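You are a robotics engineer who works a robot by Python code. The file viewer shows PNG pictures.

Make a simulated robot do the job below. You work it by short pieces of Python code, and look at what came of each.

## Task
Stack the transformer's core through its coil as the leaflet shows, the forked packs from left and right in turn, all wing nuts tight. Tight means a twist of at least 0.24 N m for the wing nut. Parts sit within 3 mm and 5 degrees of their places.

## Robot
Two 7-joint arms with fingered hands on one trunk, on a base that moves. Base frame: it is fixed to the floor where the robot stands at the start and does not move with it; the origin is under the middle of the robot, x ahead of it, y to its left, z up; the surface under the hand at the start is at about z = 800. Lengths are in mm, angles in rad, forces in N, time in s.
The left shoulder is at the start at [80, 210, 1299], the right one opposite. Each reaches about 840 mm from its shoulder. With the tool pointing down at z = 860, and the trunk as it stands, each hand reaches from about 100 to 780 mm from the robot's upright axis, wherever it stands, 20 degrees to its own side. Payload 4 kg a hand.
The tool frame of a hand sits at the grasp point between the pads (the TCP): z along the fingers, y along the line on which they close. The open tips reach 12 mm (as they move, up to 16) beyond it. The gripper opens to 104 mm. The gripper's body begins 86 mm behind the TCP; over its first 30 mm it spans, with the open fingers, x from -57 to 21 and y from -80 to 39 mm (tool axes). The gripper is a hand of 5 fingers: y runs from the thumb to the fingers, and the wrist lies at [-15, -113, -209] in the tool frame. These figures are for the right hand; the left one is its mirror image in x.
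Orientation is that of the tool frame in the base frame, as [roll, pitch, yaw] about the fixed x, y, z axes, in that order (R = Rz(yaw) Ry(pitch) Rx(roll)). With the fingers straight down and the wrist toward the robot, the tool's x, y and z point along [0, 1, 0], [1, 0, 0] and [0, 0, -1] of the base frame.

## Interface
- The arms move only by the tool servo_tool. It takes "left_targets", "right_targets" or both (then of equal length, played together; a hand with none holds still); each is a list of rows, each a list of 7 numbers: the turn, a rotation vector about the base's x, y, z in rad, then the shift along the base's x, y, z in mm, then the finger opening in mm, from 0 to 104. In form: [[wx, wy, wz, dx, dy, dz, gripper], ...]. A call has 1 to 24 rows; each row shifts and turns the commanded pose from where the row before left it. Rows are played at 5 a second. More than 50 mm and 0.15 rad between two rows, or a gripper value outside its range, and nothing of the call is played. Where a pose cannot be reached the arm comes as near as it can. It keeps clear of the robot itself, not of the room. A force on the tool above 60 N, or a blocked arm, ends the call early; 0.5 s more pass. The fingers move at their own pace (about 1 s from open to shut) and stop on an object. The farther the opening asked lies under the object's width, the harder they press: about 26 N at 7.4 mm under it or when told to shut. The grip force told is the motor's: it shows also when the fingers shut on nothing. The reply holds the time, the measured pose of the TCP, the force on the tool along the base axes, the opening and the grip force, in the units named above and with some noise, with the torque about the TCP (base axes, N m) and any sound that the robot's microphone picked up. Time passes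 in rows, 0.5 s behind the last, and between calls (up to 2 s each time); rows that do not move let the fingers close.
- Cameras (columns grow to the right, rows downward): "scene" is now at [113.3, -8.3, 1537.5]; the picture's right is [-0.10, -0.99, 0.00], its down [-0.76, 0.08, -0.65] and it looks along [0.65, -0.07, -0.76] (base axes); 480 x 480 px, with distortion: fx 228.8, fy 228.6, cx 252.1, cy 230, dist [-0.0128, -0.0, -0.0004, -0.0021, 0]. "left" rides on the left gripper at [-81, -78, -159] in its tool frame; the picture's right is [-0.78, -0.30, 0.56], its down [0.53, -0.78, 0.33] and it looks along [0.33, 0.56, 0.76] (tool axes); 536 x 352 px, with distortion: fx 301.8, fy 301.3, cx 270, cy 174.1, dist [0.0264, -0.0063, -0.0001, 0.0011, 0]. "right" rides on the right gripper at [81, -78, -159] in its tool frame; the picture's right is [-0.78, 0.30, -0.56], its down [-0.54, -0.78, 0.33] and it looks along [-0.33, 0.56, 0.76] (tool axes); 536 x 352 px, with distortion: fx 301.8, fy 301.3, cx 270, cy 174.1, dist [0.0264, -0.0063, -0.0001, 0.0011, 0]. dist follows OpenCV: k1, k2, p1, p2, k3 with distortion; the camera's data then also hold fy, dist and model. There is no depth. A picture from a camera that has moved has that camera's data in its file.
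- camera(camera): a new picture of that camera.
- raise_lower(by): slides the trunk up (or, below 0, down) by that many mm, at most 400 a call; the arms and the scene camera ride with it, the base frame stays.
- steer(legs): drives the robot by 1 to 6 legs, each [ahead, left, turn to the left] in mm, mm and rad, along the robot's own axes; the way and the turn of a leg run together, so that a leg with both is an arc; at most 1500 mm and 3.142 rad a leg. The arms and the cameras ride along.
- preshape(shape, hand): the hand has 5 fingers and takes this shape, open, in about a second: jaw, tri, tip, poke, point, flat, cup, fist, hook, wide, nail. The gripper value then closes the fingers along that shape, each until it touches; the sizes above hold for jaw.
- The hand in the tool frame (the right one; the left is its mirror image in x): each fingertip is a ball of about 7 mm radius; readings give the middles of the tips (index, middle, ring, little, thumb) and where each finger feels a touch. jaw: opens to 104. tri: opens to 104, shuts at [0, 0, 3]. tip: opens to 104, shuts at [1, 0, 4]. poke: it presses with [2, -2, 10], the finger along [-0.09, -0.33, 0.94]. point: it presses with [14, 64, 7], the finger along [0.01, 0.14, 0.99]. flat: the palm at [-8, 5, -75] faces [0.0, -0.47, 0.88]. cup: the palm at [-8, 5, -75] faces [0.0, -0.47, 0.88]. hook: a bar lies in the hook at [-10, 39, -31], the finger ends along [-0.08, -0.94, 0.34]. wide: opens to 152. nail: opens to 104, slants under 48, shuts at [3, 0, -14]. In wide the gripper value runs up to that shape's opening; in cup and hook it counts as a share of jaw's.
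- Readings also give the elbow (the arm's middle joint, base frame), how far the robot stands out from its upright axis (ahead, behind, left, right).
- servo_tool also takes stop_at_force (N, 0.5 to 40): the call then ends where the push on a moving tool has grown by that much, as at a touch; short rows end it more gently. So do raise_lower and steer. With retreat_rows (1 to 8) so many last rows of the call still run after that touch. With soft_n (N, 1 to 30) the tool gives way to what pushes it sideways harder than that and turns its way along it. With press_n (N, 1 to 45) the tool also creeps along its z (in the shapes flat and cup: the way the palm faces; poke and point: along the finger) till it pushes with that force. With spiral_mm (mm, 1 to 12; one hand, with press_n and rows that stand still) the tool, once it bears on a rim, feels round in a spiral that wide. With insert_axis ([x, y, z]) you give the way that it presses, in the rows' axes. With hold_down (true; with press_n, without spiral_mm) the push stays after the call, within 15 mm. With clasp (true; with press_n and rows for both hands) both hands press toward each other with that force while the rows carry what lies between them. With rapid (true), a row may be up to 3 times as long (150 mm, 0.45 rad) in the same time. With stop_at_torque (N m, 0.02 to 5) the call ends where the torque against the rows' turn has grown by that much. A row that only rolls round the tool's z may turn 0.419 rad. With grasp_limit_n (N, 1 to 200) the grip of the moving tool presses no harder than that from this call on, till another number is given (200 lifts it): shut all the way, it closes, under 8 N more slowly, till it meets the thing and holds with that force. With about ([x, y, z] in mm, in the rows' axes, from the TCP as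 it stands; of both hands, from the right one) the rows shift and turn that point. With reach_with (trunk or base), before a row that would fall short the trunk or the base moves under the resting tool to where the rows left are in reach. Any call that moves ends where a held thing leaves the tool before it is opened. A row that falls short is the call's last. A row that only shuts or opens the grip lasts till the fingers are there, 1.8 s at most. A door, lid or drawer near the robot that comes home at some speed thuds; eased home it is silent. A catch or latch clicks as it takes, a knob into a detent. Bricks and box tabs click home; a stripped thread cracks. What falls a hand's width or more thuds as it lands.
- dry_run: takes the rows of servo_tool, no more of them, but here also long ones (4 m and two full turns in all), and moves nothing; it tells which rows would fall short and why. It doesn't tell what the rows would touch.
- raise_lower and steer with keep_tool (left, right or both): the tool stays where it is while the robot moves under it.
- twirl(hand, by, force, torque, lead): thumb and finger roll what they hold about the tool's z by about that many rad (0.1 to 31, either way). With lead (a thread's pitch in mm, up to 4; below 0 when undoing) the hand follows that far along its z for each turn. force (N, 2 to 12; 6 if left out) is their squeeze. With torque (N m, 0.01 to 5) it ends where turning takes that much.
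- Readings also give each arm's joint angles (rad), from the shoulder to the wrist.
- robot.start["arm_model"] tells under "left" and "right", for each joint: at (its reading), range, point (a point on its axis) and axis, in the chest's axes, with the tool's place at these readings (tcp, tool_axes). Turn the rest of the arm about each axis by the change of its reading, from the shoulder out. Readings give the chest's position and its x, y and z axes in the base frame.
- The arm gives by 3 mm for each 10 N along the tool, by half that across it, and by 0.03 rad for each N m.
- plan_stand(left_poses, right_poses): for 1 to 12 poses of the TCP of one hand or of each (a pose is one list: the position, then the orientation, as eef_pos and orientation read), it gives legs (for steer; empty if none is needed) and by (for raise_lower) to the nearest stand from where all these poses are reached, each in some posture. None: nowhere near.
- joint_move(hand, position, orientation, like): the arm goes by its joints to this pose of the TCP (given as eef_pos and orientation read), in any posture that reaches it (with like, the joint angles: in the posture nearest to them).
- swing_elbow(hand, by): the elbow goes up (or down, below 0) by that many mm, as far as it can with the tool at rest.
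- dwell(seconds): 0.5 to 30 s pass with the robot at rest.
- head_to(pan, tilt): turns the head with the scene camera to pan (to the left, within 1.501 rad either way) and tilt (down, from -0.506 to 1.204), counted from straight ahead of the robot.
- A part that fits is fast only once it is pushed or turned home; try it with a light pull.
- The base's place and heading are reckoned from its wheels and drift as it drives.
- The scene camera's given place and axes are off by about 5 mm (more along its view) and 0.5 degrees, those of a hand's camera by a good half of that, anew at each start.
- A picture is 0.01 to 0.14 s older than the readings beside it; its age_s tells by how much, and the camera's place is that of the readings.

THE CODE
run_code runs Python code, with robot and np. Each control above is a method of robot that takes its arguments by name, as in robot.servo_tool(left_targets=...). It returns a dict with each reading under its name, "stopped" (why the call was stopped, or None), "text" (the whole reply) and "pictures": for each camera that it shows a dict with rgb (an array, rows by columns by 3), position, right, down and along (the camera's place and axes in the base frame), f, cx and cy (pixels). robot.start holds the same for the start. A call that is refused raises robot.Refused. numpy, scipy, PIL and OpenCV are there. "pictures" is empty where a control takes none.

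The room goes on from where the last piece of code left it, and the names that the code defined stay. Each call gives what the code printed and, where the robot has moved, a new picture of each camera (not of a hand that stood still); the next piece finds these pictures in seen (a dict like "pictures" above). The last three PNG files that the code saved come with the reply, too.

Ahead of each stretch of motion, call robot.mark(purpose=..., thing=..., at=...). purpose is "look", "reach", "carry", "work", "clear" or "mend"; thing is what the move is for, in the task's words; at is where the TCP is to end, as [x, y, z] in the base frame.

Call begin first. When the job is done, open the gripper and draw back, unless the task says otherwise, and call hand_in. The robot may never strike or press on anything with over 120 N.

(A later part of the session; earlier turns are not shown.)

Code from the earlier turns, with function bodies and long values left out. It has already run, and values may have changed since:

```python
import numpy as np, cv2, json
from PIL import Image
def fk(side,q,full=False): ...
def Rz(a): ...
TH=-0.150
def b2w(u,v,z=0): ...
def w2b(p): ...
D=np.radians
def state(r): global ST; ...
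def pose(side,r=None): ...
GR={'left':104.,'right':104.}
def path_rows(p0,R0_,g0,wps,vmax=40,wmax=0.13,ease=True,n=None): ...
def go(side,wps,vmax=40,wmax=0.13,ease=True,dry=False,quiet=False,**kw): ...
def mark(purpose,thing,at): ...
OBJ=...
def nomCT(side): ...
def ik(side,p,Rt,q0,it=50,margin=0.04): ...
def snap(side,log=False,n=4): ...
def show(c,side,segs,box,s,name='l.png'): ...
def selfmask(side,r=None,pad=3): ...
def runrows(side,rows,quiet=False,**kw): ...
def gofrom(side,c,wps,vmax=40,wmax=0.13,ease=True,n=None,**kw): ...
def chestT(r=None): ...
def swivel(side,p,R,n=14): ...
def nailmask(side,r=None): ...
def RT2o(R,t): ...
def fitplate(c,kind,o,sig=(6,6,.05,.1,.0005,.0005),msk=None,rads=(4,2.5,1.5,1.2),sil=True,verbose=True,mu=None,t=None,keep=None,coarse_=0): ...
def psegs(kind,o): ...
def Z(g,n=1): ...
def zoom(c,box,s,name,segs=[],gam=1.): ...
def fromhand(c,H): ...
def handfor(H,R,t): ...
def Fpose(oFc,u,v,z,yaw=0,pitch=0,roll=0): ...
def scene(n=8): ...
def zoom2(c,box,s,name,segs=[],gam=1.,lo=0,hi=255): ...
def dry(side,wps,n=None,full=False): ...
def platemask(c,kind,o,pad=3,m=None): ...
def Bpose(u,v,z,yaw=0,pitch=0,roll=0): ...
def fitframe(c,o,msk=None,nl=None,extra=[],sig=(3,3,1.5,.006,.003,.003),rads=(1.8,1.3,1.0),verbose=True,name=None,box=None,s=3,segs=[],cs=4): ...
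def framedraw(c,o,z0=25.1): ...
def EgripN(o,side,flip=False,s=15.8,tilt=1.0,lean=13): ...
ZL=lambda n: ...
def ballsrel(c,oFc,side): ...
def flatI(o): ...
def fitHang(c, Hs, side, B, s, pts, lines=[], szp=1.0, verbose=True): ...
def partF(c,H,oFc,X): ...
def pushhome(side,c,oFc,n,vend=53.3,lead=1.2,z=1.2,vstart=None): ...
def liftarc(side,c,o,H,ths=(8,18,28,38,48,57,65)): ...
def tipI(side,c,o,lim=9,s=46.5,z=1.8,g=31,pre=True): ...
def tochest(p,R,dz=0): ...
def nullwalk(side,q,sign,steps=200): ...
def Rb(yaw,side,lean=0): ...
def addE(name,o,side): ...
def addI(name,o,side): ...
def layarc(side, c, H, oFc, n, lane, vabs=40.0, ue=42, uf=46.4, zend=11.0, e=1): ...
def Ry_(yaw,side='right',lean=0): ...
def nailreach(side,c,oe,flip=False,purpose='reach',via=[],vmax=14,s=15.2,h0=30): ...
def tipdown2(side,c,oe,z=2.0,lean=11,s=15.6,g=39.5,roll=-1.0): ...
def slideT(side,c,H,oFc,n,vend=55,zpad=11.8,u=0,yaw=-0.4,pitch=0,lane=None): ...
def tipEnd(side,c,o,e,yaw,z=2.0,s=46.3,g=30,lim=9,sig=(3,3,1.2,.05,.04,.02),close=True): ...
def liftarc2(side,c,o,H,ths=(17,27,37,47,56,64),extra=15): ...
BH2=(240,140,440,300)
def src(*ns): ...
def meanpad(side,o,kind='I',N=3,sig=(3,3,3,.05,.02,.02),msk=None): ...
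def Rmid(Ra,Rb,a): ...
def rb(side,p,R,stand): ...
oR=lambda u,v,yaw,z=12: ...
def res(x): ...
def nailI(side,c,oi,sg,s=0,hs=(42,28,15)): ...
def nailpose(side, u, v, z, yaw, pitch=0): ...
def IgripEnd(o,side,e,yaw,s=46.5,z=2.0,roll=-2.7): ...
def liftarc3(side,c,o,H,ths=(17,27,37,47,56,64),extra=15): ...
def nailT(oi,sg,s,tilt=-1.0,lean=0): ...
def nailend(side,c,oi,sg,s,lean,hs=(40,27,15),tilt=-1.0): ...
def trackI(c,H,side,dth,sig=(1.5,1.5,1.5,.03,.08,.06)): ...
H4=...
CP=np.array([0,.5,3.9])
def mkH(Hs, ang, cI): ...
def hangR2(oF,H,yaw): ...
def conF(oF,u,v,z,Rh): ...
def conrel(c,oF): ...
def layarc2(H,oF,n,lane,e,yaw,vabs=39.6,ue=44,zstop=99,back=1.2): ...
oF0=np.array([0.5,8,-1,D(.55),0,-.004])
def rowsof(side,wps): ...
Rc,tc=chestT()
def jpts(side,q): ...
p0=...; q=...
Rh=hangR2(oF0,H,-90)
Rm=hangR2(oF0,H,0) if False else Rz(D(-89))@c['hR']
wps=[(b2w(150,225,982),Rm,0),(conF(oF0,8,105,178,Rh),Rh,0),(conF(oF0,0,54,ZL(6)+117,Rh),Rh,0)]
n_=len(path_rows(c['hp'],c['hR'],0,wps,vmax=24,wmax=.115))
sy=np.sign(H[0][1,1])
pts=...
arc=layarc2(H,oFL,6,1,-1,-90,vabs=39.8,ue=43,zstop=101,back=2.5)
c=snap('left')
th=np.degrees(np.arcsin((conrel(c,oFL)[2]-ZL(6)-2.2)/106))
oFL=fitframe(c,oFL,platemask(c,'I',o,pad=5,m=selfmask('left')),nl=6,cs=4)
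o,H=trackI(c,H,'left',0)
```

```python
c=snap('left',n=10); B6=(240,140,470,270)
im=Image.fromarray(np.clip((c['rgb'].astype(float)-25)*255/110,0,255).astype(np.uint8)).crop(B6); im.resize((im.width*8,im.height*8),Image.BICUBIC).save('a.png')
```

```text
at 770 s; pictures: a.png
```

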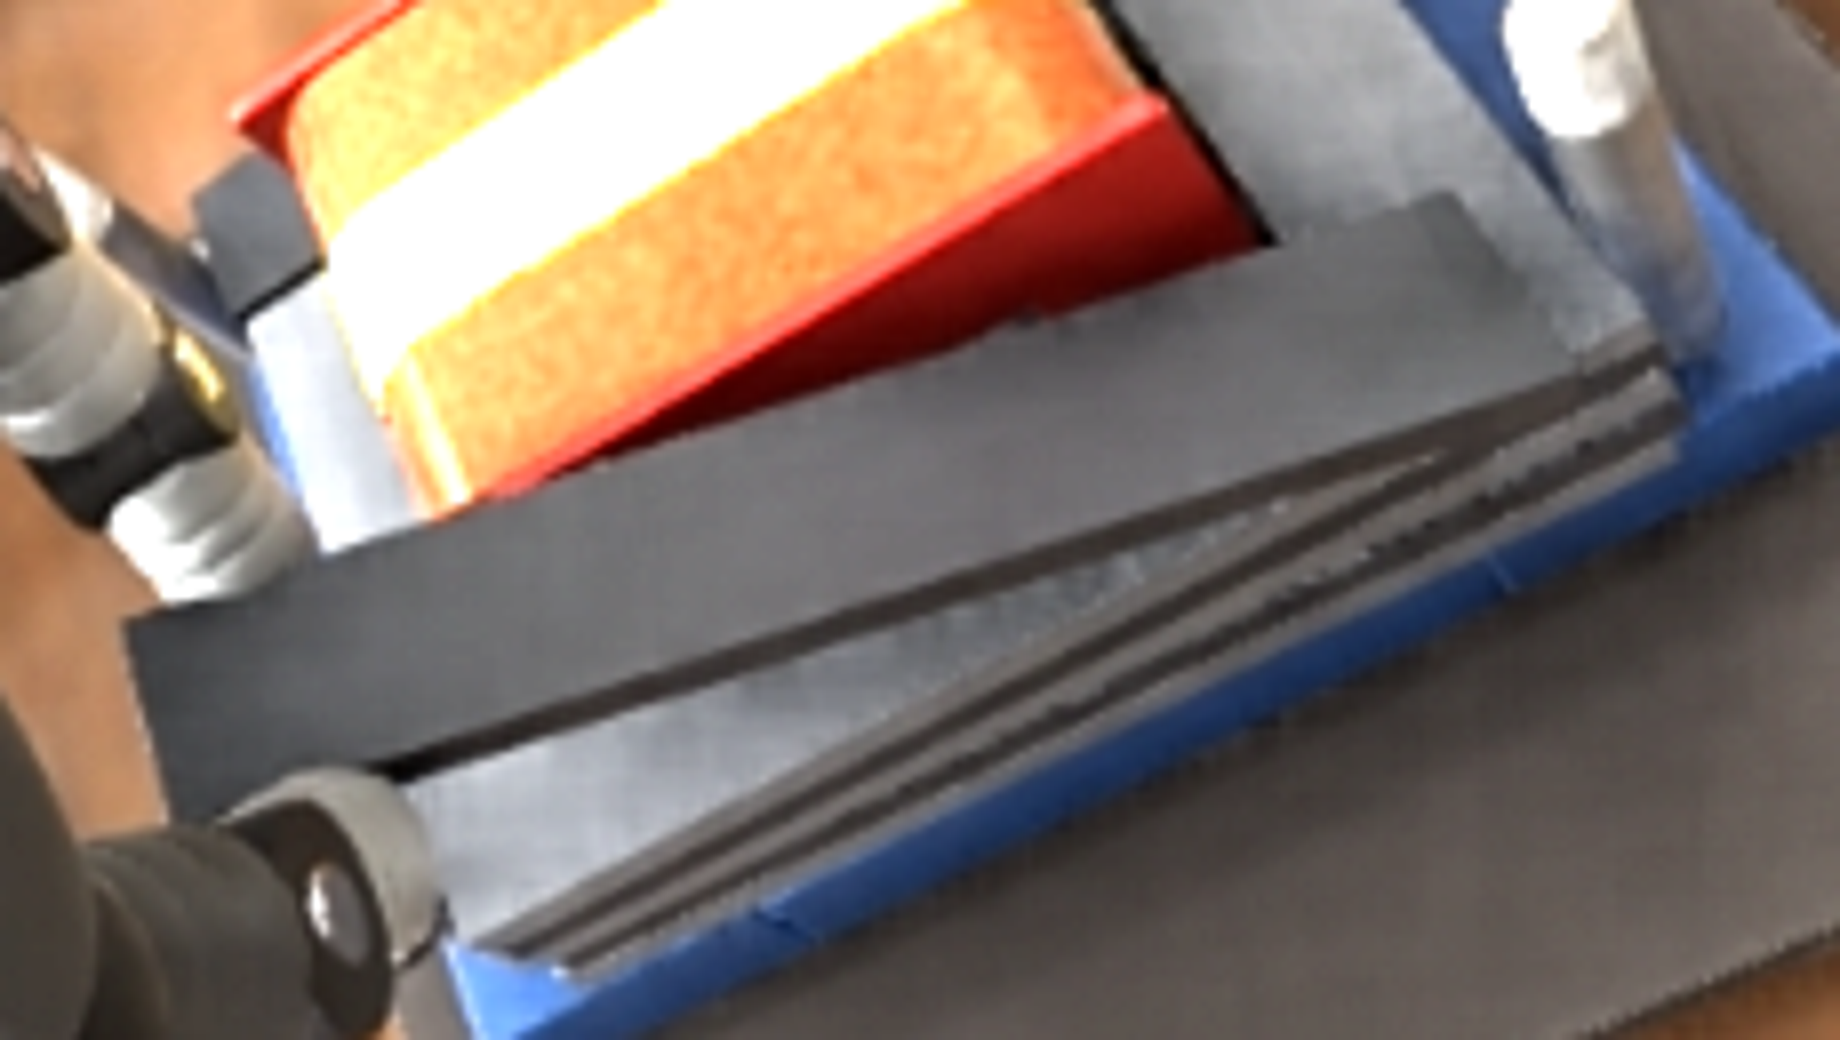

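```python
pts=[((57.15,9.5*sy,6),(1455,190)),((57.15,-9.5*sy,6),(1580,368)),((-57.15,9.5*sy,6),(122,622))]
lines=[((-57.15,9.5,6),(-57.15,-9.5,6),(170,815)),((-57.15,-9.5*sy,6),(57.15,-9.5*sy,6),(400,757)),((-57.15,-9.5*sy,0),(57.15,-9.5*sy,0),(420,782)),((-57.15,-9.5*sy,0),(57.15,-9.5*sy,0),(1300,485))]
H=fitHang(c,mkH(H4,24,(-48.5,-.4,2.2)),'left',B6,8,pts,lines,szp=.5)
cI=H[0].T@(CP-H[1]); print('contact in I',cI,'contact',conrel(c,oFL))
for X in [(57.15,-9.5,0),(57.15,9.5,0),(57.15,0,6),(-57.15,0,0)]: print(X,partF(c,H,oFL,X))
s_=abs(cI[0])
if 47<s_<50.5:
    Rh=c['hR']; vv=39.5
    wps=[(conF(oFL,s_-2.0,vv,84,Rh),Rh,0),(conF(oFL,s_-.9,vv,76,Rh),Rh,0),(conF(oFL,s_-.3,vv,ZL(6)+11.5,Rh),Rh,0)]
    r=gofrom('left',c,wps,vmax=6,stop_at_force=3.5)
    c=snap('left'); oFL=fitframe(c,oFL,selfmask('left'),nl=7,cs=3); print('contact',conrel(c,oFL)); print(ballsrel(c,oFL,'left'))
    zoom(c,(186,80,536,352),4,'l.png',gam=.7)
```

```text
res [-0.9 -0.8  0.5  0.1 -0.2 -0.3  0.2  0.2  0.  -1.1] pad in I [-47.06  -0.17   3.49] long axis (tool) [-0.91 -0.04  0.42] hang 24.8 width axis [-0.02  1.    0.05]
contact in I [-48.27   0.32   2.52] contact [46.   39.43 98.89]
(57.15, -9.5, 0) [-48.79  51.12  53.1 ]
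(57.15, 9.5, 0) [-49.16  32.12  53.11]
(57.15, 0, 6) [-51.45  41.67  58.57]
(-57.15, 0, 0) [ 55.13  39.57 100.26]
left p [ 760.1 -102.9  873.2] bench [ 47.2   49.71 873.2 ] yaw -89.35 zaxis [-0.01 -0.05 -1.  ] F [0.9, -0.4, 0.5] M [0.01, 0.06, 0.01] w 16.2 gf 8.8
t 771.5 stopped: None ['left_touch: [[-1.0, 9.0, 5.0], -, -, -, [-1.8, -10.3, 2.7]]', "left joints allow a turn about the tool's z of: [2.618, -3.84]", 'stops so far: 1']
frame [0.73 6.68 1.19] [ 0.58 -0.15 -0.34] n 213 / 251 med 0.25 sd [0.07 0.09 0.27]
contact [48.16 40.02 67.52]
[[45.98 26.51 67.71]
 [46.36 54.97 68.29]]
at 772 s; pictures: scene, left, l.png
```

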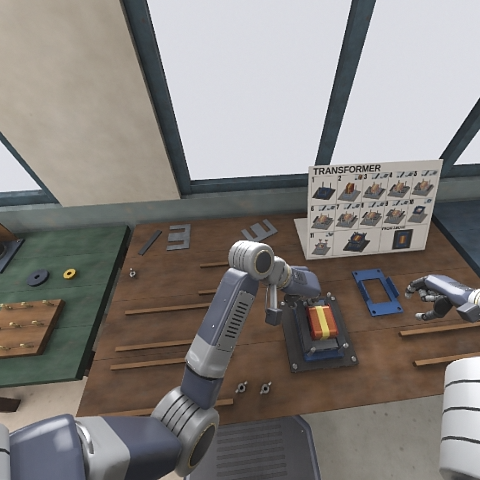

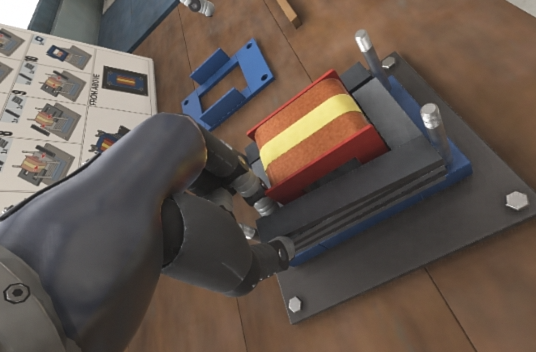

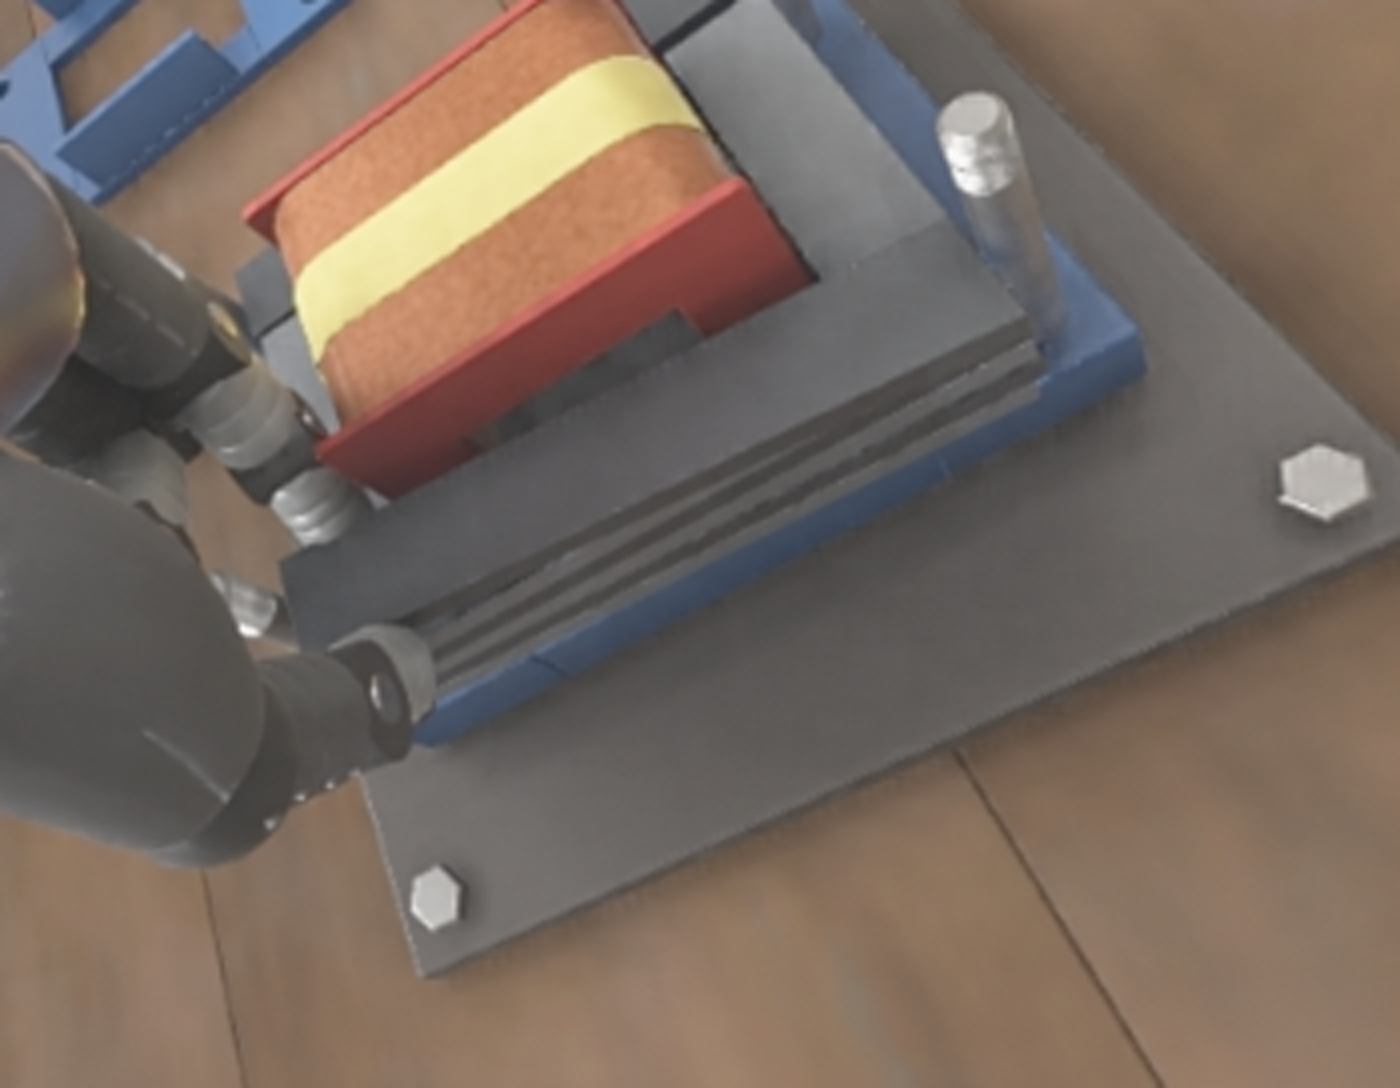

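```python
Rh=c['hR']
r=gofrom('left',c,[(conF(oFL,48.2,38.8,ZL(6)+9.9,Rh),Rh,0)],n=2,stop_at_force=3,quiet=True); print(r['stopped'],r.get('left_touch'),r['left_ft_force'])
mark('clear','straight pack',c['hp']+[0,0,60])
r=runrows('left',Z(26,1),quiet=True)
c=snap('left'); 
r=gofrom('left',c,[(c['hp']+[0,0,30],Rh,26),(c['hp']+[0,0,55]+Rz(TH)@np.array([0,14,0]),Rh,26)],vmax=16,quiet=True,ease=True)
c=snap('left'); o=RT2o(*Fpose(oFL,0,39.5,ZL(6)))
oFL=fitframe(c,oFL,selfmask('left'),nl=7,cs=4)
zoom(c,(236,100,536,352),4,'l.png',gam=.7,segs=psegs('I',RT2o(*Fpose(oFL,0,38.1,ZL(6)))))
```

```text
None [[-0.8, 8.9, 4.1], None, None, None, [-1.8, -10.1, 2.5]] [0.8, 0.2, 0.4]
frame [1.25 7.99 1.75] [ 0.59 -0.14 -0.22] n 270 / 325 med 0.14 sd [0.06 0.09 0.22]
at 775 s; pictures: scene, left, l.png
```

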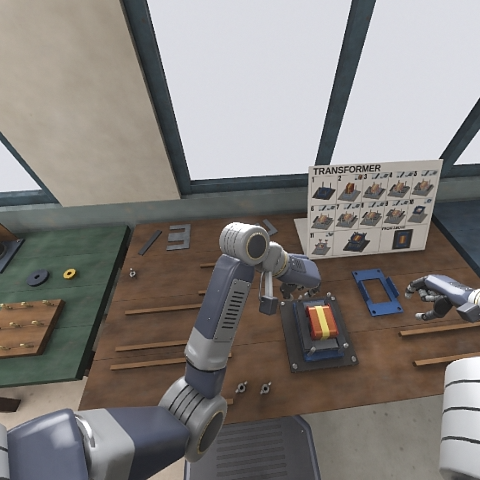

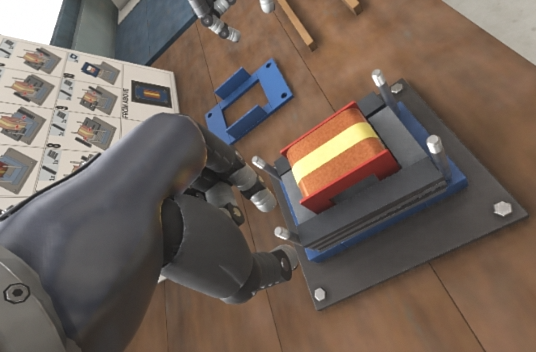

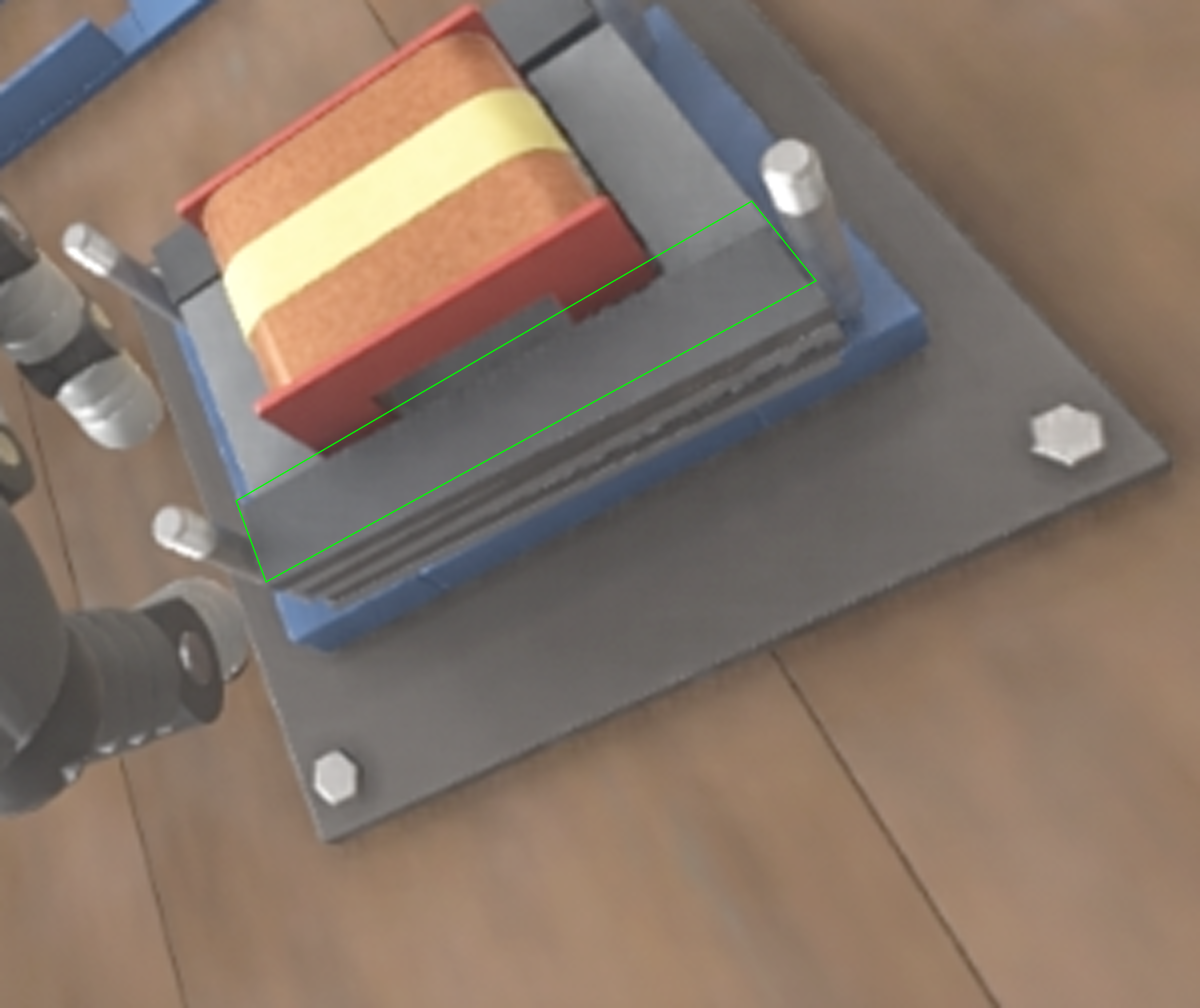

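```python
cs=scene(); Bs=(100,160,340,280); zoom(cs,Bs,6,'s.png',gam=.8)
oe5=OBJ['E5'][1].copy(); print(oe5)
pg,Rg=EgripN(oe5,'right',s=14.8); print(w2b(pg),w2b(pg+Rg@nomCT('right')),w2b(pg+Rg@np.array([-15,-113,-209.])))
```

```text
[345.82 109.42  -0.46   0.48  -0.     0.  ]
[364.14 117.96 793.07] [367.27 204.79 967.36] [258.43 186.64 995.02]
at 775 s; pictures: s.png
```

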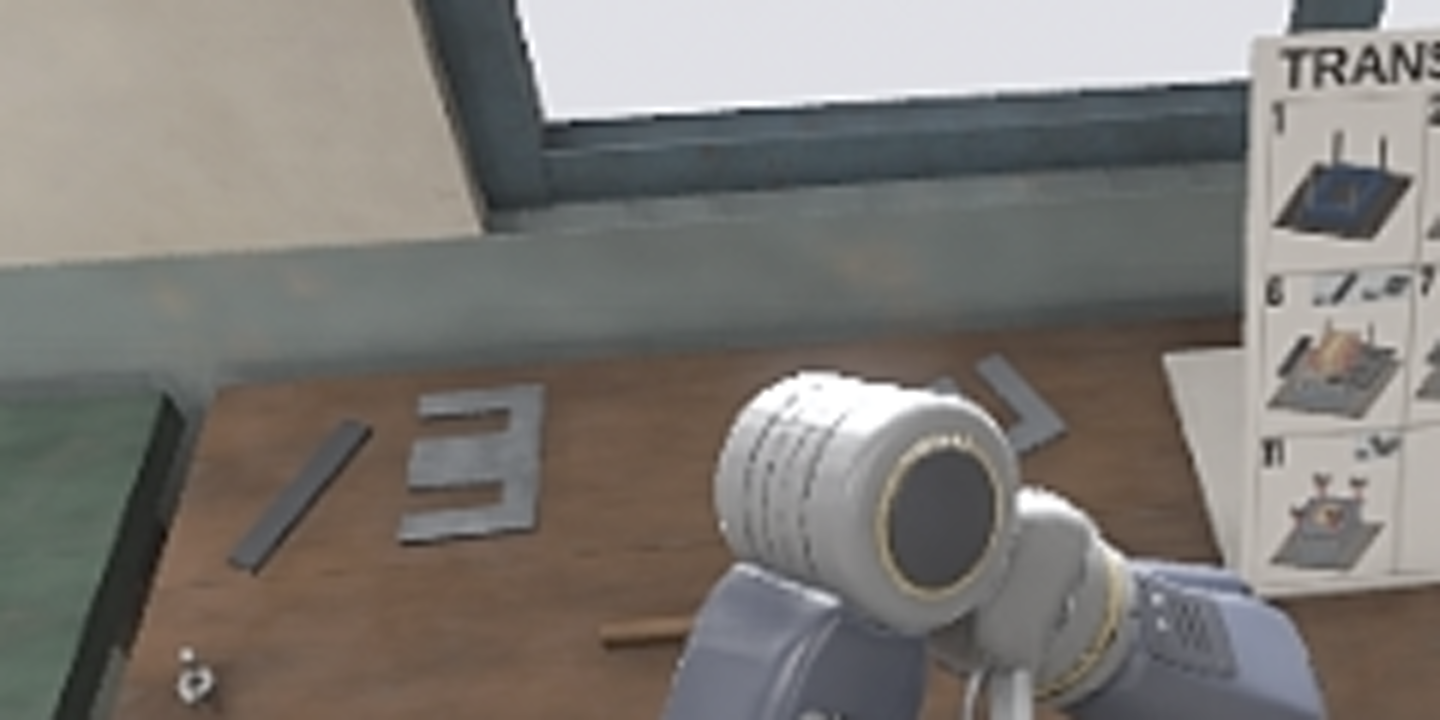

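```python
pl,Rl=pose('left'); pr,Rr=pose('right')
wl=[(b2w(70,230,940),Ry_(-60,'left'),30),(b2w(130,530,930),Ry_(10,'left'),30)]
wr=[(b2w(40,-200,935),Rr,39),(b2w(130,-30,955),Rmid(Rr,Rg,.3),39),(b2w(260,100,905),Rmid(Rr,Rg,.8),39),(pg+[0,0,62],Rg,39)]
RL_=path_rows(pl,Rl,26,wl,vmax=36,wmax=.125); RR_=path_rows(pr,Rr,39,wr,vmax=32,wmax=.11); print(len(RL_),len(RR_))
def both(RL_,RR_,dl=0,dr=0):
    RL_=Z(GR['left'],dl)+RL_; RR_=Z(GR['right'],dr)+RR_; n=max(len(RL_),len(RR_))
    return RL_+Z(RL_[-1][6],n-len(RL_)),RR_+Z(RR_[-1][6],n-len(RR_))
RL_,RR_=both(RL_,RR_,0,2); print(len(RL_))
print(robot.dry_run(left_targets=RL_,right_targets=RR_)['text'])
```

```text
16 19
21
right hand would fall short: row 12, 13, 14, 15, 16, 17, 18, 19, 20, 21 (row 12: joint 1 at its end (1 is at the shoulder); short by 32.0 mm and 0.087 rad; the last pose is in reach with the trunk moved by -50.0 mm; with reach_with the robot looks for a place from which the rows are in reach)
left fingertips at the last pose, as now bent (base frame): [[934.0, 361.0, 926.0], [910.0, 368.0, 978.0], [907.0, 385.0, 987.0], [905.0, 396.0, 992.0], [893.0, 360.0, 927.0]]
right fingertips at the last pose, as now bent (base frame): [[1094.0, -105.0, 852.0], [1066.0, -84.0, 900.0], [1048.0, -87.0, 904.0], [1036.0, -90.0, 908.0], [1077.0, -55.0, 853.0]]
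at 775 s; pictures: scene
```

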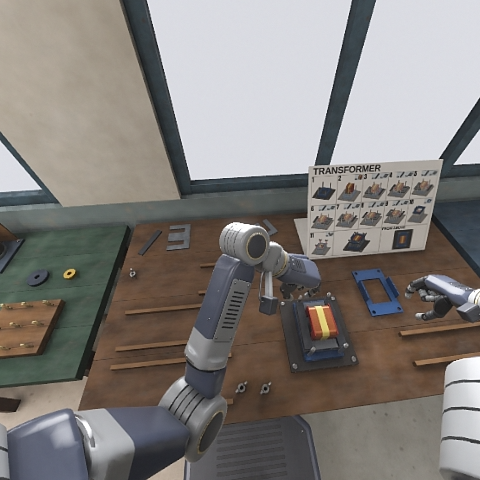

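```python
Rc,tc=chestT()
def solve(side,p,R,q0): return ik(side,Rc.T@(p-tc),Rc.T@R,q0)
q=np.array(ST['right_joint angles']); pA=b2w(25,-215,975)
for a in np.linspace(0,1,6)[1:]: q,e=solve('right',pr+a*(pA-pr),Rr,q)
qA=q; print(qA,e,np.round(jpts('right',qA)[3]))
print('at E5'); swivel('right',pg+[0,0,62],Rg)
pB=b2w(150,20,990); RB=Ry_(-25,'right',5)
print('at B'); swivel('right',pB,RB)
```

```text
[-1.04 -1.11  1.73  1.98  1.47 -1.27 -0.13] 2.9522644826129436e-05 [-371. -227. 1077.]
at E5
[ -16.72   74.88 1008.28] [-0.36  0.89 -0.02  0.78 -0.6  -1.41  1.57]
[ -26.91  102.92 1011.13] [-0.47  0.9   0.26  0.78 -0.8  -1.36  1.5 ]
[  -1.01   40.33 1014.23] [-0.22  0.91 -0.38  0.78 -0.34 -1.46  1.67]
[ -31.02  115.89 1014.55] [-0.52  0.91  0.38  0.78 -0.89 -1.33  1.48]
[   0.41   37.44 1015.18] [-0.21  0.91 -0.41  0.78 -0.32 -1.46  1.68]
[ -31.77  118.24 1015.27] [-0.53  0.91  0.41  0.78 -0.9  -1.32  1.47]
[   0.96   36.87 1015.67] [-0.21  0.91 -0.42  0.78  2.83  1.46 -1.46]
[ -34.91  130.41 1020.27] [-0.57  0.93  0.53  0.78 -0.99 -1.29  1.45]
[   8.72   22.46 1022.19] [-0.15  0.94 -0.57  0.78 -0.2  -1.48  1.73]
[ -35.94  134.86 1022.46] [-0.58  0.94  0.57  0.78  2.12  1.28 -1.7 ]
[ -41.01  161.56 1039.74] [-0.67  1.    0.85  0.78 -1.24 -1.19  1.4 ]
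[  24.     -1.07 1040.23] [-0.06  1.   -0.86  0.78  0.03 -1.49  1.83]
[ -41.44  164.97 1042.61] [-0.68  1.01  0.88  0.78 -1.27 -1.18  1.39]
[  28.08   -6.37 1046.16] [-0.04  1.02 -0.93  0.78  0.09 -1.48  1.85]
[ -42.    170.   1047.15] [-0.69  1.02  0.94  0.78 -1.31 -1.16  1.39]
[ -42.37  190.03 1070.68] [-0.74  1.1   1.18  0.78 -1.52 -1.07  1.37]
[ -38.73  206.18 1101.63] [-0.77  1.2   1.44  0.78  1.37  0.97 -1.76]
[ -29.5   214.7  1140.27] [-0.77  1.31  1.72  0.78  1.05  0.86 -1.71]
[ -19.1   213.34 1170.71] [-0.75  1.4   1.94  0.78  0.78  0.79 -1.63]
[  14.8   179.74 1233.78] [-0.61  1.58  2.49  0.78 -0.02  0.71 -1.32]
[  76.08   28.32 1236.3 ] [-0.14  1.59 -2.53  0.78 -1.55  1.05 -0.89]
[  17.08  176.44 1236.6 ] [-0.6   1.59  2.53  0.78 -0.07  0.71 -1.3 ]
at B
[-110.99   13.28  934.34] [-0.15  0.45 -0.01  2.12 -0.31 -1.96  0.42]
[-115.94   43.68  936.01] [-0.37  0.46  0.25  2.12 -0.4  -1.92  0.32]
[-103.76  -29.    937.83] [ 0.16  0.47 -0.36  2.12 -0.17 -1.99  0.57]
[-118.66   60.98  938.55] [-0.49  0.48  0.39  2.12 -0.45 -1.9   0.27]
[-101.34  -44.32  940.69] [ 0.26  0.49 -0.48  2.12 -0.12 -2.    0.63]
[-120.32   71.84  940.74] [-0.56  0.49  0.47  2.12 -0.48 -1.88  0.24]
[-101.3   -44.62  940.75] [ 0.26  0.49 -0.48  2.12 -0.12 -2.    0.63]
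[-123.18   90.94  945.77] [-0.67  0.53  0.6   2.12 -0.54 -1.85  0.18]
[-126.55  114.39  954.07] [-0.79  0.58  0.75  2.12 -0.6  -1.81  0.11]
[ -88.35 -112.6   966.5 ] [ 0.6   0.65 -0.9   2.12  0.12 -2.    0.89]
[-130.86  146.05  969.45] [-0.93  0.66  0.92  2.12 -0.68 -1.74  0.01]
[ -80.87 -147.4   989.44] [ 0.72  0.76 -1.07  2.12  0.26 -1.97  1.03]
[-136.77  195.36 1005.42] [-1.07  0.83  1.14  2.12 -0.81 -1.61 -0.13]
[-140.68  237.69 1054.74] [-1.16  1.03  1.32  2.12 -0.92 -1.45 -0.27]
[-141.46  251.21 1077.18] [-1.18  1.11  1.37  2.12  2.18  1.38  2.82]
[-141.89  262.61 1100.89] [-1.2   1.19  1.43  2.12 -1.   -1.31 -0.37]
[-141.67  274.43 1134.94] [-1.21  1.31  1.5   2.12 -1.04 -1.21 -0.43]
[-130.76  269.87 1295.62] [-1.17  1.83  1.8   2.12 -1.18 -0.74 -0.71]
[-117.32  221.35 1381.85] [-1.05  2.14  2.03  2.12 -1.18 -0.44 -0.93]
at 775 s; pictures: none, as the robot has not moved
```

```python
def simj(side,qa,qb,n=10):
    for a in np.linspace(0,1,n+1):
        q=qa+a*(qb-qa); p,R,pts,_=fk(side,q,True); P=lambda x: np.round(w2b(Rc@x+tc)).astype(int).tolist()
        print(round(a,1),'tcp',P(p),'cam',P(p+R@nomCT(side)),'wrist',P(pts[5]),'elbow',P(pts[3]),'z',np.round(Rz(-TH)@Rc@R[:,2],2))
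pB=b2w(250,130,985); qB,e=solve('right',pB,Rg,[0.2,0.9,-0.9,1.2,0.1,-1.7,1.6]); print(qB,e); simj('right',qA,qB)
pC=b2w(40,-150,990); qC,e=solve('right',pC,Rr,[1.0,0.8,-1.2,2.2,0.4,-1.9,0.6]); print(qC,e); simj('right',qA,qC)
```

```text
[ 0.22  1.31 -1.38  1.47  0.64 -1.96  2.19] 4.807820876842569e-05
0.0 tcp [25, -215, 975] cam [-54, -163, 1146] wrist [-91, -267, 1177] elbow [-371, -227, 1077] z [ 0.01  0.18 -0.98]
0.1 tcp [-7, -126, 879] cam [-36, -141, 1071] wrist [-87, -243, 1071] elbow [-376, -177, 1021] z [-0.15  0.57 -0.8 ]
0.2 tcp [-17, -5, 836] cam [-6, -86, 1013] wrist [-67, -179, 992] elbow [-362, -123, 975] z [-0.26  0.82 -0.51]
0.3 tcp [-10, 116, 843] cam [36, -6, 987] wrist [-29, -94, 954] elbow [-328, -71, 940] z [-0.35  0.91 -0.22]
0.4 tcp [3, 218, 881] cam [79, 84, 1000] wrist [19, -6, 963] elbow [-277, -27, 919] z [-0.46  0.89 -0.04]
0.5 tcp [15, 290, 928] cam [115, 167, 1041] wrist [64, 71, 1007] elbow [-213, 4, 913] z [-0.57  0.82 -0.01]
0.6 tcp [30, 332, 961] cam [138, 234, 1090] wrist [95, 130, 1071] elbow [-142, 17, 924] z [-0.63  0.77 -0.12]
0.7 tcp [56, 341, 971] cam [153, 279, 1128] wrist [109, 173, 1132] elbow [-71, 13, 954] z [-0.6   0.71 -0.35]
0.8 tcp [104, 314, 964] cam [174, 295, 1145] wrist [114, 202, 1175] elbow [-10, -9, 1000] z [-0.45  0.63 -0.64]
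0.9 tcp [174, 244, 961] cam [209, 275, 1150] wrist [123, 213, 1191] elbow [35, -43, 1061] z [-0.16  0.44 -0.88]
1.0 tcp [250, 130, 985] cam [253, 217, 1159] wrist [144, 199, 1187] elbow [57, -84, 1133] z [ 0.19  0.12 -0.97]
[ 1.77  0.64 -0.98  2.16  1.09 -1.75 -0.03] 0.00030652538964037355
0.0 tcp [25, -215, 975] cam [-54, -163, 1146] wrist [-91, -267, 1177] elbow [-371, -227, 1077] z [ 0.01  0.18 -0.98]
0.1 tcp [-33, -166, 901] cam [-85, -152, 1088] wrist [-132, -256, 1098] elbow [-410, -159, 1037] z [-0.07  0.43 -0.9 ]
0.2 tcp [-50, -93, 867] cam [-97, -122, 1054] wrist [-151, -221, 1041] elbow [-418, -88, 1001] z [-0.06  0.64 -0.77]
0.3 tcp [-28, -26, 871] cam [-88, -89, 1046] wrist [-144, -182, 1010] elbow [-397, -25, 970] z [ 0.01  0.78 -0.63]
0.4 tcp [15, 15, 903] cam [-66, -68, 1060] wrist [-117, -155, 1007] elbow [-355, 18, 945] z [ 0.09  0.85 -0.53]
0.5 tcp [60, 26, 948] cam [-43, -60, 1090] wrist [-84, -146, 1028] elbow [-302, 34, 926] z [ 0.15  0.86 -0.49]
0.6 tcp [93, 14, 992] cam [-27, -63, 1125] wrist [-59, -154, 1066] elbow [-251, 21, 915] z [ 0.21  0.82 -0.53]
0.7 tcp [109, -13, 1022] cam [-20, -69, 1157] wrist [-48, -170, 1110] elbow [-216, -17, 913] z [ 0.25  0.73 -0.64]
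0.8 tcp [108, -51, 1031] cam [-21, -76, 1175] wrist [-50, -184, 1151] elbow [-205, -70, 920] z [ 0.25  0.57 -0.78]
0.9 tcp [87, -98, 1019] cam [-26, -85, 1177] wrist [-60, -194, 1180] elbow [-224, -125, 938] z [ 0.18  0.38 -0.91]
1.0 tcp [40, -150, 990] cam [-39, -98, 1161] wrist [-76, -202, 1192] elbow [-270, -167, 965] z [ 0.01  0.18 -0.98]
at 775 s; pictures: none, as the robot has not moved
```

```python
mark('clear','straight pack',wl[-1][0])
r=go('left',wl,vmax=38,wmax=.13); print(r['left_joint angles'],w2b(np.array(r['left_elbow'])))
end=[(pg+[0,0,62],Rg,39)]
def dtxt(side,wps):
    t=robot.dry_run(**{side+'_targets':rowsof(side,wps)})['text']; return ' | '.join(l for l in t.split('\n') if 'fingertips' not in l)[:170]
for name,via in {
 'a':[(b2w(110,-130,880),Ry_(0,'right'),39),(b2w(140,-10,870),Ry_(0,'right'),39),(b2w(260,100,880),Rmid(Rr,Rg,.6),39)],
 'b':[(b2w(20,-150,935),Ry_(30,'right'),39),(b2w(60,60,935),Ry_(30,'right'),39),(b2w(150,150,900),Ry_(0,'right'),39)],
 'c':[(b2w(20,-150,935),Ry_(-20,'right'),39),(b2w(20,0,935),Ry_(-30,'right'),39),(b2w(150,100,900),Ry_(-45,'right'),39)],
 'd':[(b2w(20,-150,935),Ry_(0,'right'),39),(b2w(0,150,935),Ry_(0,'right'),39),(b2w(150,200,900),Ry_(-20,'right'),39)],
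 'e':[(b2w(120,-200,940),Ry_(30,'right'),39),(b2w(150,30,940),Ry_(45,'right'),39),(b2w(300,130,900),Ry_(20,'right'),39)],
 'f':[(b2w(20,-200,1000),Ry_(0,'right'),39),(b2w(60,0,1000),Ry_(0,'right'),39),(b2w(250,120,950),Ry_(-30,'right'),39)],
}.items(): print(name,dtxt('right',via+end))
```

```text
left p [914.5 359.8 930.4] bench [130.72 530.29 930.4 ] yaw 9.58 zaxis [-0.01  0.   -1.  ] F [-0.1, -0.4, 0.2] M [-0.03, -0.02, -0.01] w 29.8 gf 0.1
t 778.5 stopped: None ["left joints allow a turn about the tool's z of: [0.698, -3.84]", 'stops so far: 1']
[-0.396, 0.405, 0.949, 2.056, -0.061, -1.703, -0.485] [-131.99  364.77  933.4 ]
a right hand would fall short: row 3, 4 (row 3: joint 1 at its end (1 is at the shoulder); short by 146.0 mm and 0.628 rad; another posture of the arm reaches the last pose
b right hand would fall short: row 3, 4 (row 3: joint 1 at its end (1 is at the shoulder); short by 112.0 mm and 0.436 rad; another posture of the arm reaches the last pose
c every row is in reach
d right hand would fall short: row 2, 3 (row 2: the arm would meet the robot's body; short by 187.0 mm and 0.0 rad; another posture of the arm reaches the last pose; with r
e right hand would fall short: row 2, 3, 4 (row 2: joint 1, 2 at its end (1 is at the shoulder); short by 28.0 mm and 0.035 rad; another posture of the arm reaches the last
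f right hand would fall short: row 3, 4 (row 3: joint 1, 2 at its end (1 is at the shoulder); short by 229.0 mm and 0.524 rad; another posture of the arm reaches the last p
at 779 s; pictures: scene, left
```

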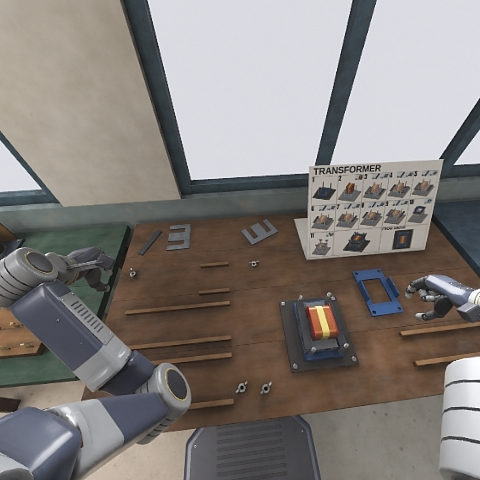

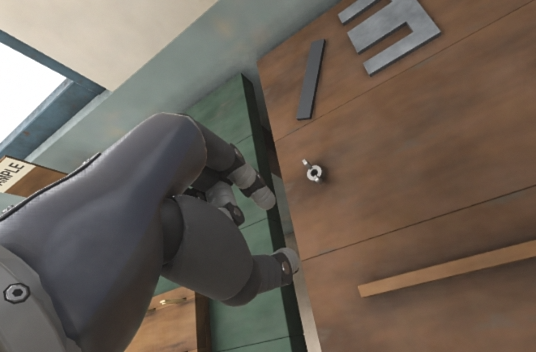

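```python
wr=[(b2w(20,-150,940),Ry_(-20,'right'),39),(b2w(20,0,940),Ry_(-30,'right'),39),(b2w(150,100,905),Ry_(-45,'right'),39),(pg+[0,0,62],Rg,39)]
pr,Rr=pose('right'); rows=path_rows(pr,Rr,39,wr,vmax=32,wmax=.11); print(len(rows))
t=robot.dry_run(right_targets=rows)['text']; print(t)
ph,Rh=EgripN(oR(183,264,90),'right',s=14.8)
print(dtxt('right',wr+[(pg,Rg,39),(pg+[0,0,24],Rg,39),(ph,Rh,39)]))
if t.startswith('every row'):
    mark('reach','forked pack',pg)
    r=runrows('right',rows); print(r['right_joint angles'],w2b(np.array(r['right_elbow'])))
    if not r['stopped'] and np.linalg.norm(pose('right')[0]-wr[-1][0])<6:
        r=state(robot.preshape(shape='nail',hand='right')); GR['right']=104
        c=snap('right'); oe=fitplate(c,'E',oe5,sig=(6,6,1.5,.08,.005,.005),msk=nailmask('right'),coarse_=8)
        show(c,'right',psegs('E',oe),(0,0,400,352),3,'r.png')
```

```text
22
every row is in reach
right fingertips at the last pose, as now bent (base frame): [[1094.0, -106.0, 852.0], [1065.0, -85.0, 900.0], [1048.0, -88.0, 904.0], [1036.0, -91.0, 908.0], [1076.0, -56.0, 853.0]]
every row is in reach
right p [1085.4  -80.7  853.6] bench [365.53 120.27 853.6 ] yaw -62.47 zaxis [ 0.2   0.09 -0.98] F [0.1, -0.1, 0.3] M [-0.01, 0.0, -0.02] w 38.9 gf 0.1
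t 783.6 stopped: None ["right joints allow a turn about the tool's z of: [0.524, -2.793]", 'stops so far: 1']
[-0.7, 1.014, 0.932, 0.789, -1.304, -1.166, 1.389] [ -41.35  171.24 1044.5 ]
Traceback (most recent call last):
  File "code339", line 12, in <module>
    c=snap('right'); oe=fitplate(c,'E',oe5,sig=(6,6,1.5,.08,.005,.005),msk=nailmask('right'),coarse_=8)
                                                                           ~~~~~~~~^^^^^^^^^
  File "code75", line 10, in nailmask
    m=selfmask(side,r); T=np.array((r or ST)[side+'_fingertips']); t,M=ct(side); cc=dict(L1 if side=='left' else R1); cc['position']=t; cc['right'],cc['down'],cc['along']=M; cc=corr(cc,MNT[side])
  File "code49", line 13, in selfmask
    r=r or ST; t,M=ct(side); cc=dict(L1 if side=='left' else R1); cc['position']=t; cc['right'],cc['down'],cc['along']=M; cc=corr(cc,MNT[side])
                                ~~~~^^^^^^^^^^^^^^^^^^^^^^^^^^^^
ValueError: dictionary update sequence element #0 has length 3; 2 is required
at 785 s; pictures: scene, right
```

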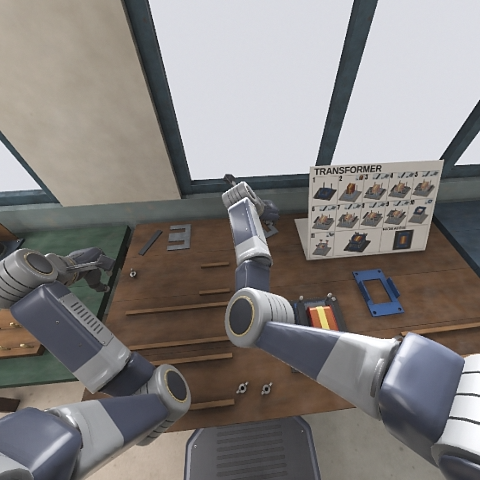

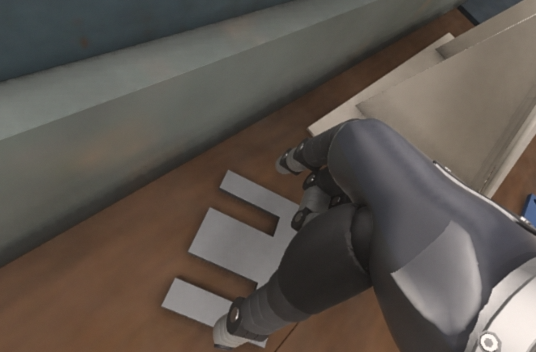

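```python
c=snap('right'); R1=dict(c['raw'])
oe=fitplate(c,'E',oe5,sig=(6,6,1.5,.08,.005,.005),msk=nailmask('right'),coarse_=8)
if abs(oe[0]-oe5[0])<8 and abs(oe[1]-oe5[1])<8:
    c,oe,H,r=nailreach('right',c,oe,flip=False,s=14.8)
    print(r['right_joint angles'],w2b(np.array(r['right_elbow'])))
show(c,'right',psegs('E',oe),(0,0,400,352),3,'r.png')
```

```text
fit E [344.14 110.41  -1.64] [27.5  -0.12 -0.1 ] n 153 med 0.05 bias -0.02 sd [0.06 0.11 0.3 ] [0.06 0.21 0.2 ]
fit E [344.91 109.56  -2.38] [27.6  -0.14 -0.11] n 139 med 0.05 bias -0.05 sd [0.05 0.09 0.21] [0.05 0.18 0.26]
fit E [345.2  109.69  -2.14] [27.54 -0.08 -0.21] n 117 med 0.05 bias -0.06 sd [0.06 0.09 0.24] [0.05 0.19 0.32]
down: pinch in E [15.28 -0.42  3.79] [0.2, -1.1, 4.9] [2.6, 24.8, -13.6] [1.3, -25.6, -14.7]
  touch in E [ 17.04 -38.09   7.1 ]
  touch in E [14.86 37.72  7.15]
[-0.641, 0.951, 0.902, 0.642, -1.311, -1.066, 1.527] [ -40.47  153.37 1028.3 ]
at 789 s; pictures: scene, right, r.png
```

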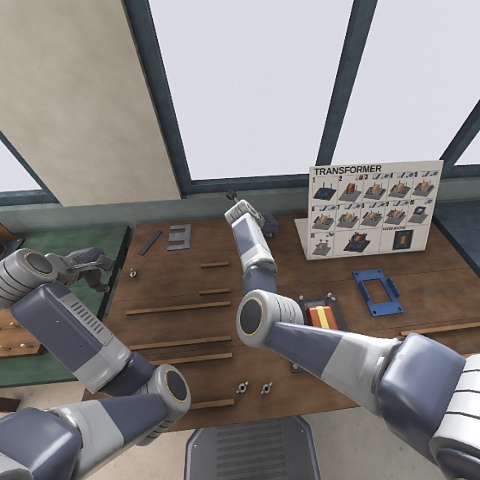

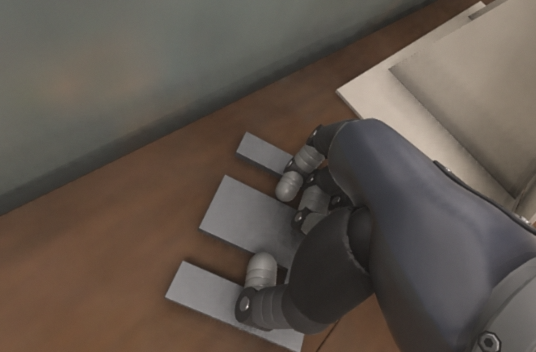

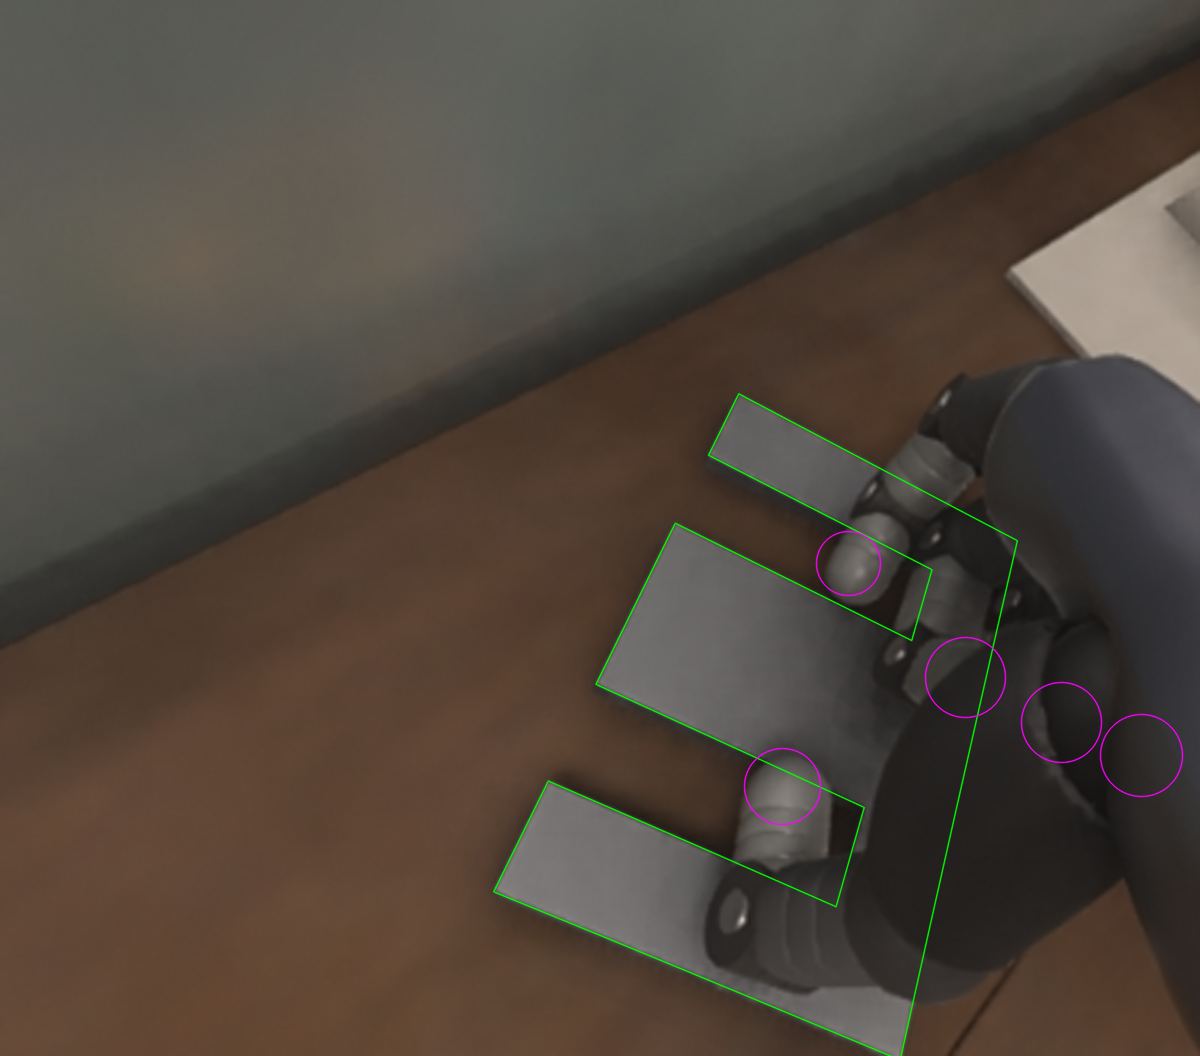

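```python
def nailcarry(side,c,H,path,lim=11,vmax=26,wmax=.135):
    for k in range(3):
        r=runrows(side,Z(0,3 if k==0 else 2),press_n=3.5,grasp_limit_n=lim,quiet=True)
        print(' shut',r[side+'_gripper_width'],r[side+'_gripper_force'],r[side+'_ft_force'],r.get(side+'_touch'),r['stopped'])
        if r[side+'_gripper_force']>lim*.88: break
    if not(28<r[side+'_gripper_width']<37 and r[side+'_gripper_force']>7): print('NO GRIP'); return r,False
    wps=[(*handfor(H,*Bpose(u,v,z,yaw)),0) for u,v,z,yaw in path]; mark('carry','forked pack',wps[-1][0])
    first=[[0,0,0,0,0,4.,0.],[0,0,0,0,0,7.,0.]]
    rows=first+path_rows(c['hp']+[0,0,11],c['hR'],0,wps[:-1],vmax,wmax,True)+[[0,0,0,*map(float,(wps[-1][0]-wps[-2][0])*a),0.] for a in (.6,.4)]
    print(len(rows)); r=runrows(side,rows)
    if r['stopped']: return r,False
    r=runrows(side,Z(37,1),quiet=True); print(r[side+'_ft_force'],r.get(side+'_touch')); return r,True
zb=oe[2]
r,ok=nailcarry('right',c,H,[(327,205,zb+15,60),(300,240,zb+25,76),(183,263,zb+24,90),(183,263,zb+14.3,90)])
c=snap('right'); oe=fitplate(c,'E',fromhand(c,H),sig=(2,2,1.5,.05,.03,.03),msk=nailmask('right'),coarse_=4)
show(c,'right',psegs('E',oe),(0,0,400,352),3,'r.png')
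```

```text
shut 33.3 10.8 [-2.2, 0.5, 2.0] [[-0.3, 19.1, -8.3], None, None, None, [-1.3, -21.3, -7.8]] None
17
right p [931.  108.1 811.3] bench [184.65 283.88 811.3 ] yaw 0.45 zaxis [ 0.02  0.22 -0.97] F [0.7, -0.7, 4.3] M [-0.03, -0.03, -0.03] w 32.5 gf 10.8
t 794.0 stopped: None ['right_touch: [[-1.9, 19.1, -8.2], -, -, -, [-2.3, -18.7, -7.4]]', "right joints allow a turn about the tool's z of: [2.094, -2.793]", 'stops so far: 1']
[0.2, 0.3, 0.1] None
fit E [182.31 262.47  12.24] [88.92 -0.07 -0.07] n 110 med 0.07 bias -0.04 sd [0.1  0.06 0.23] [0.06 0.18 0.32]
at 796 s; pictures: scene, right, r.png
```

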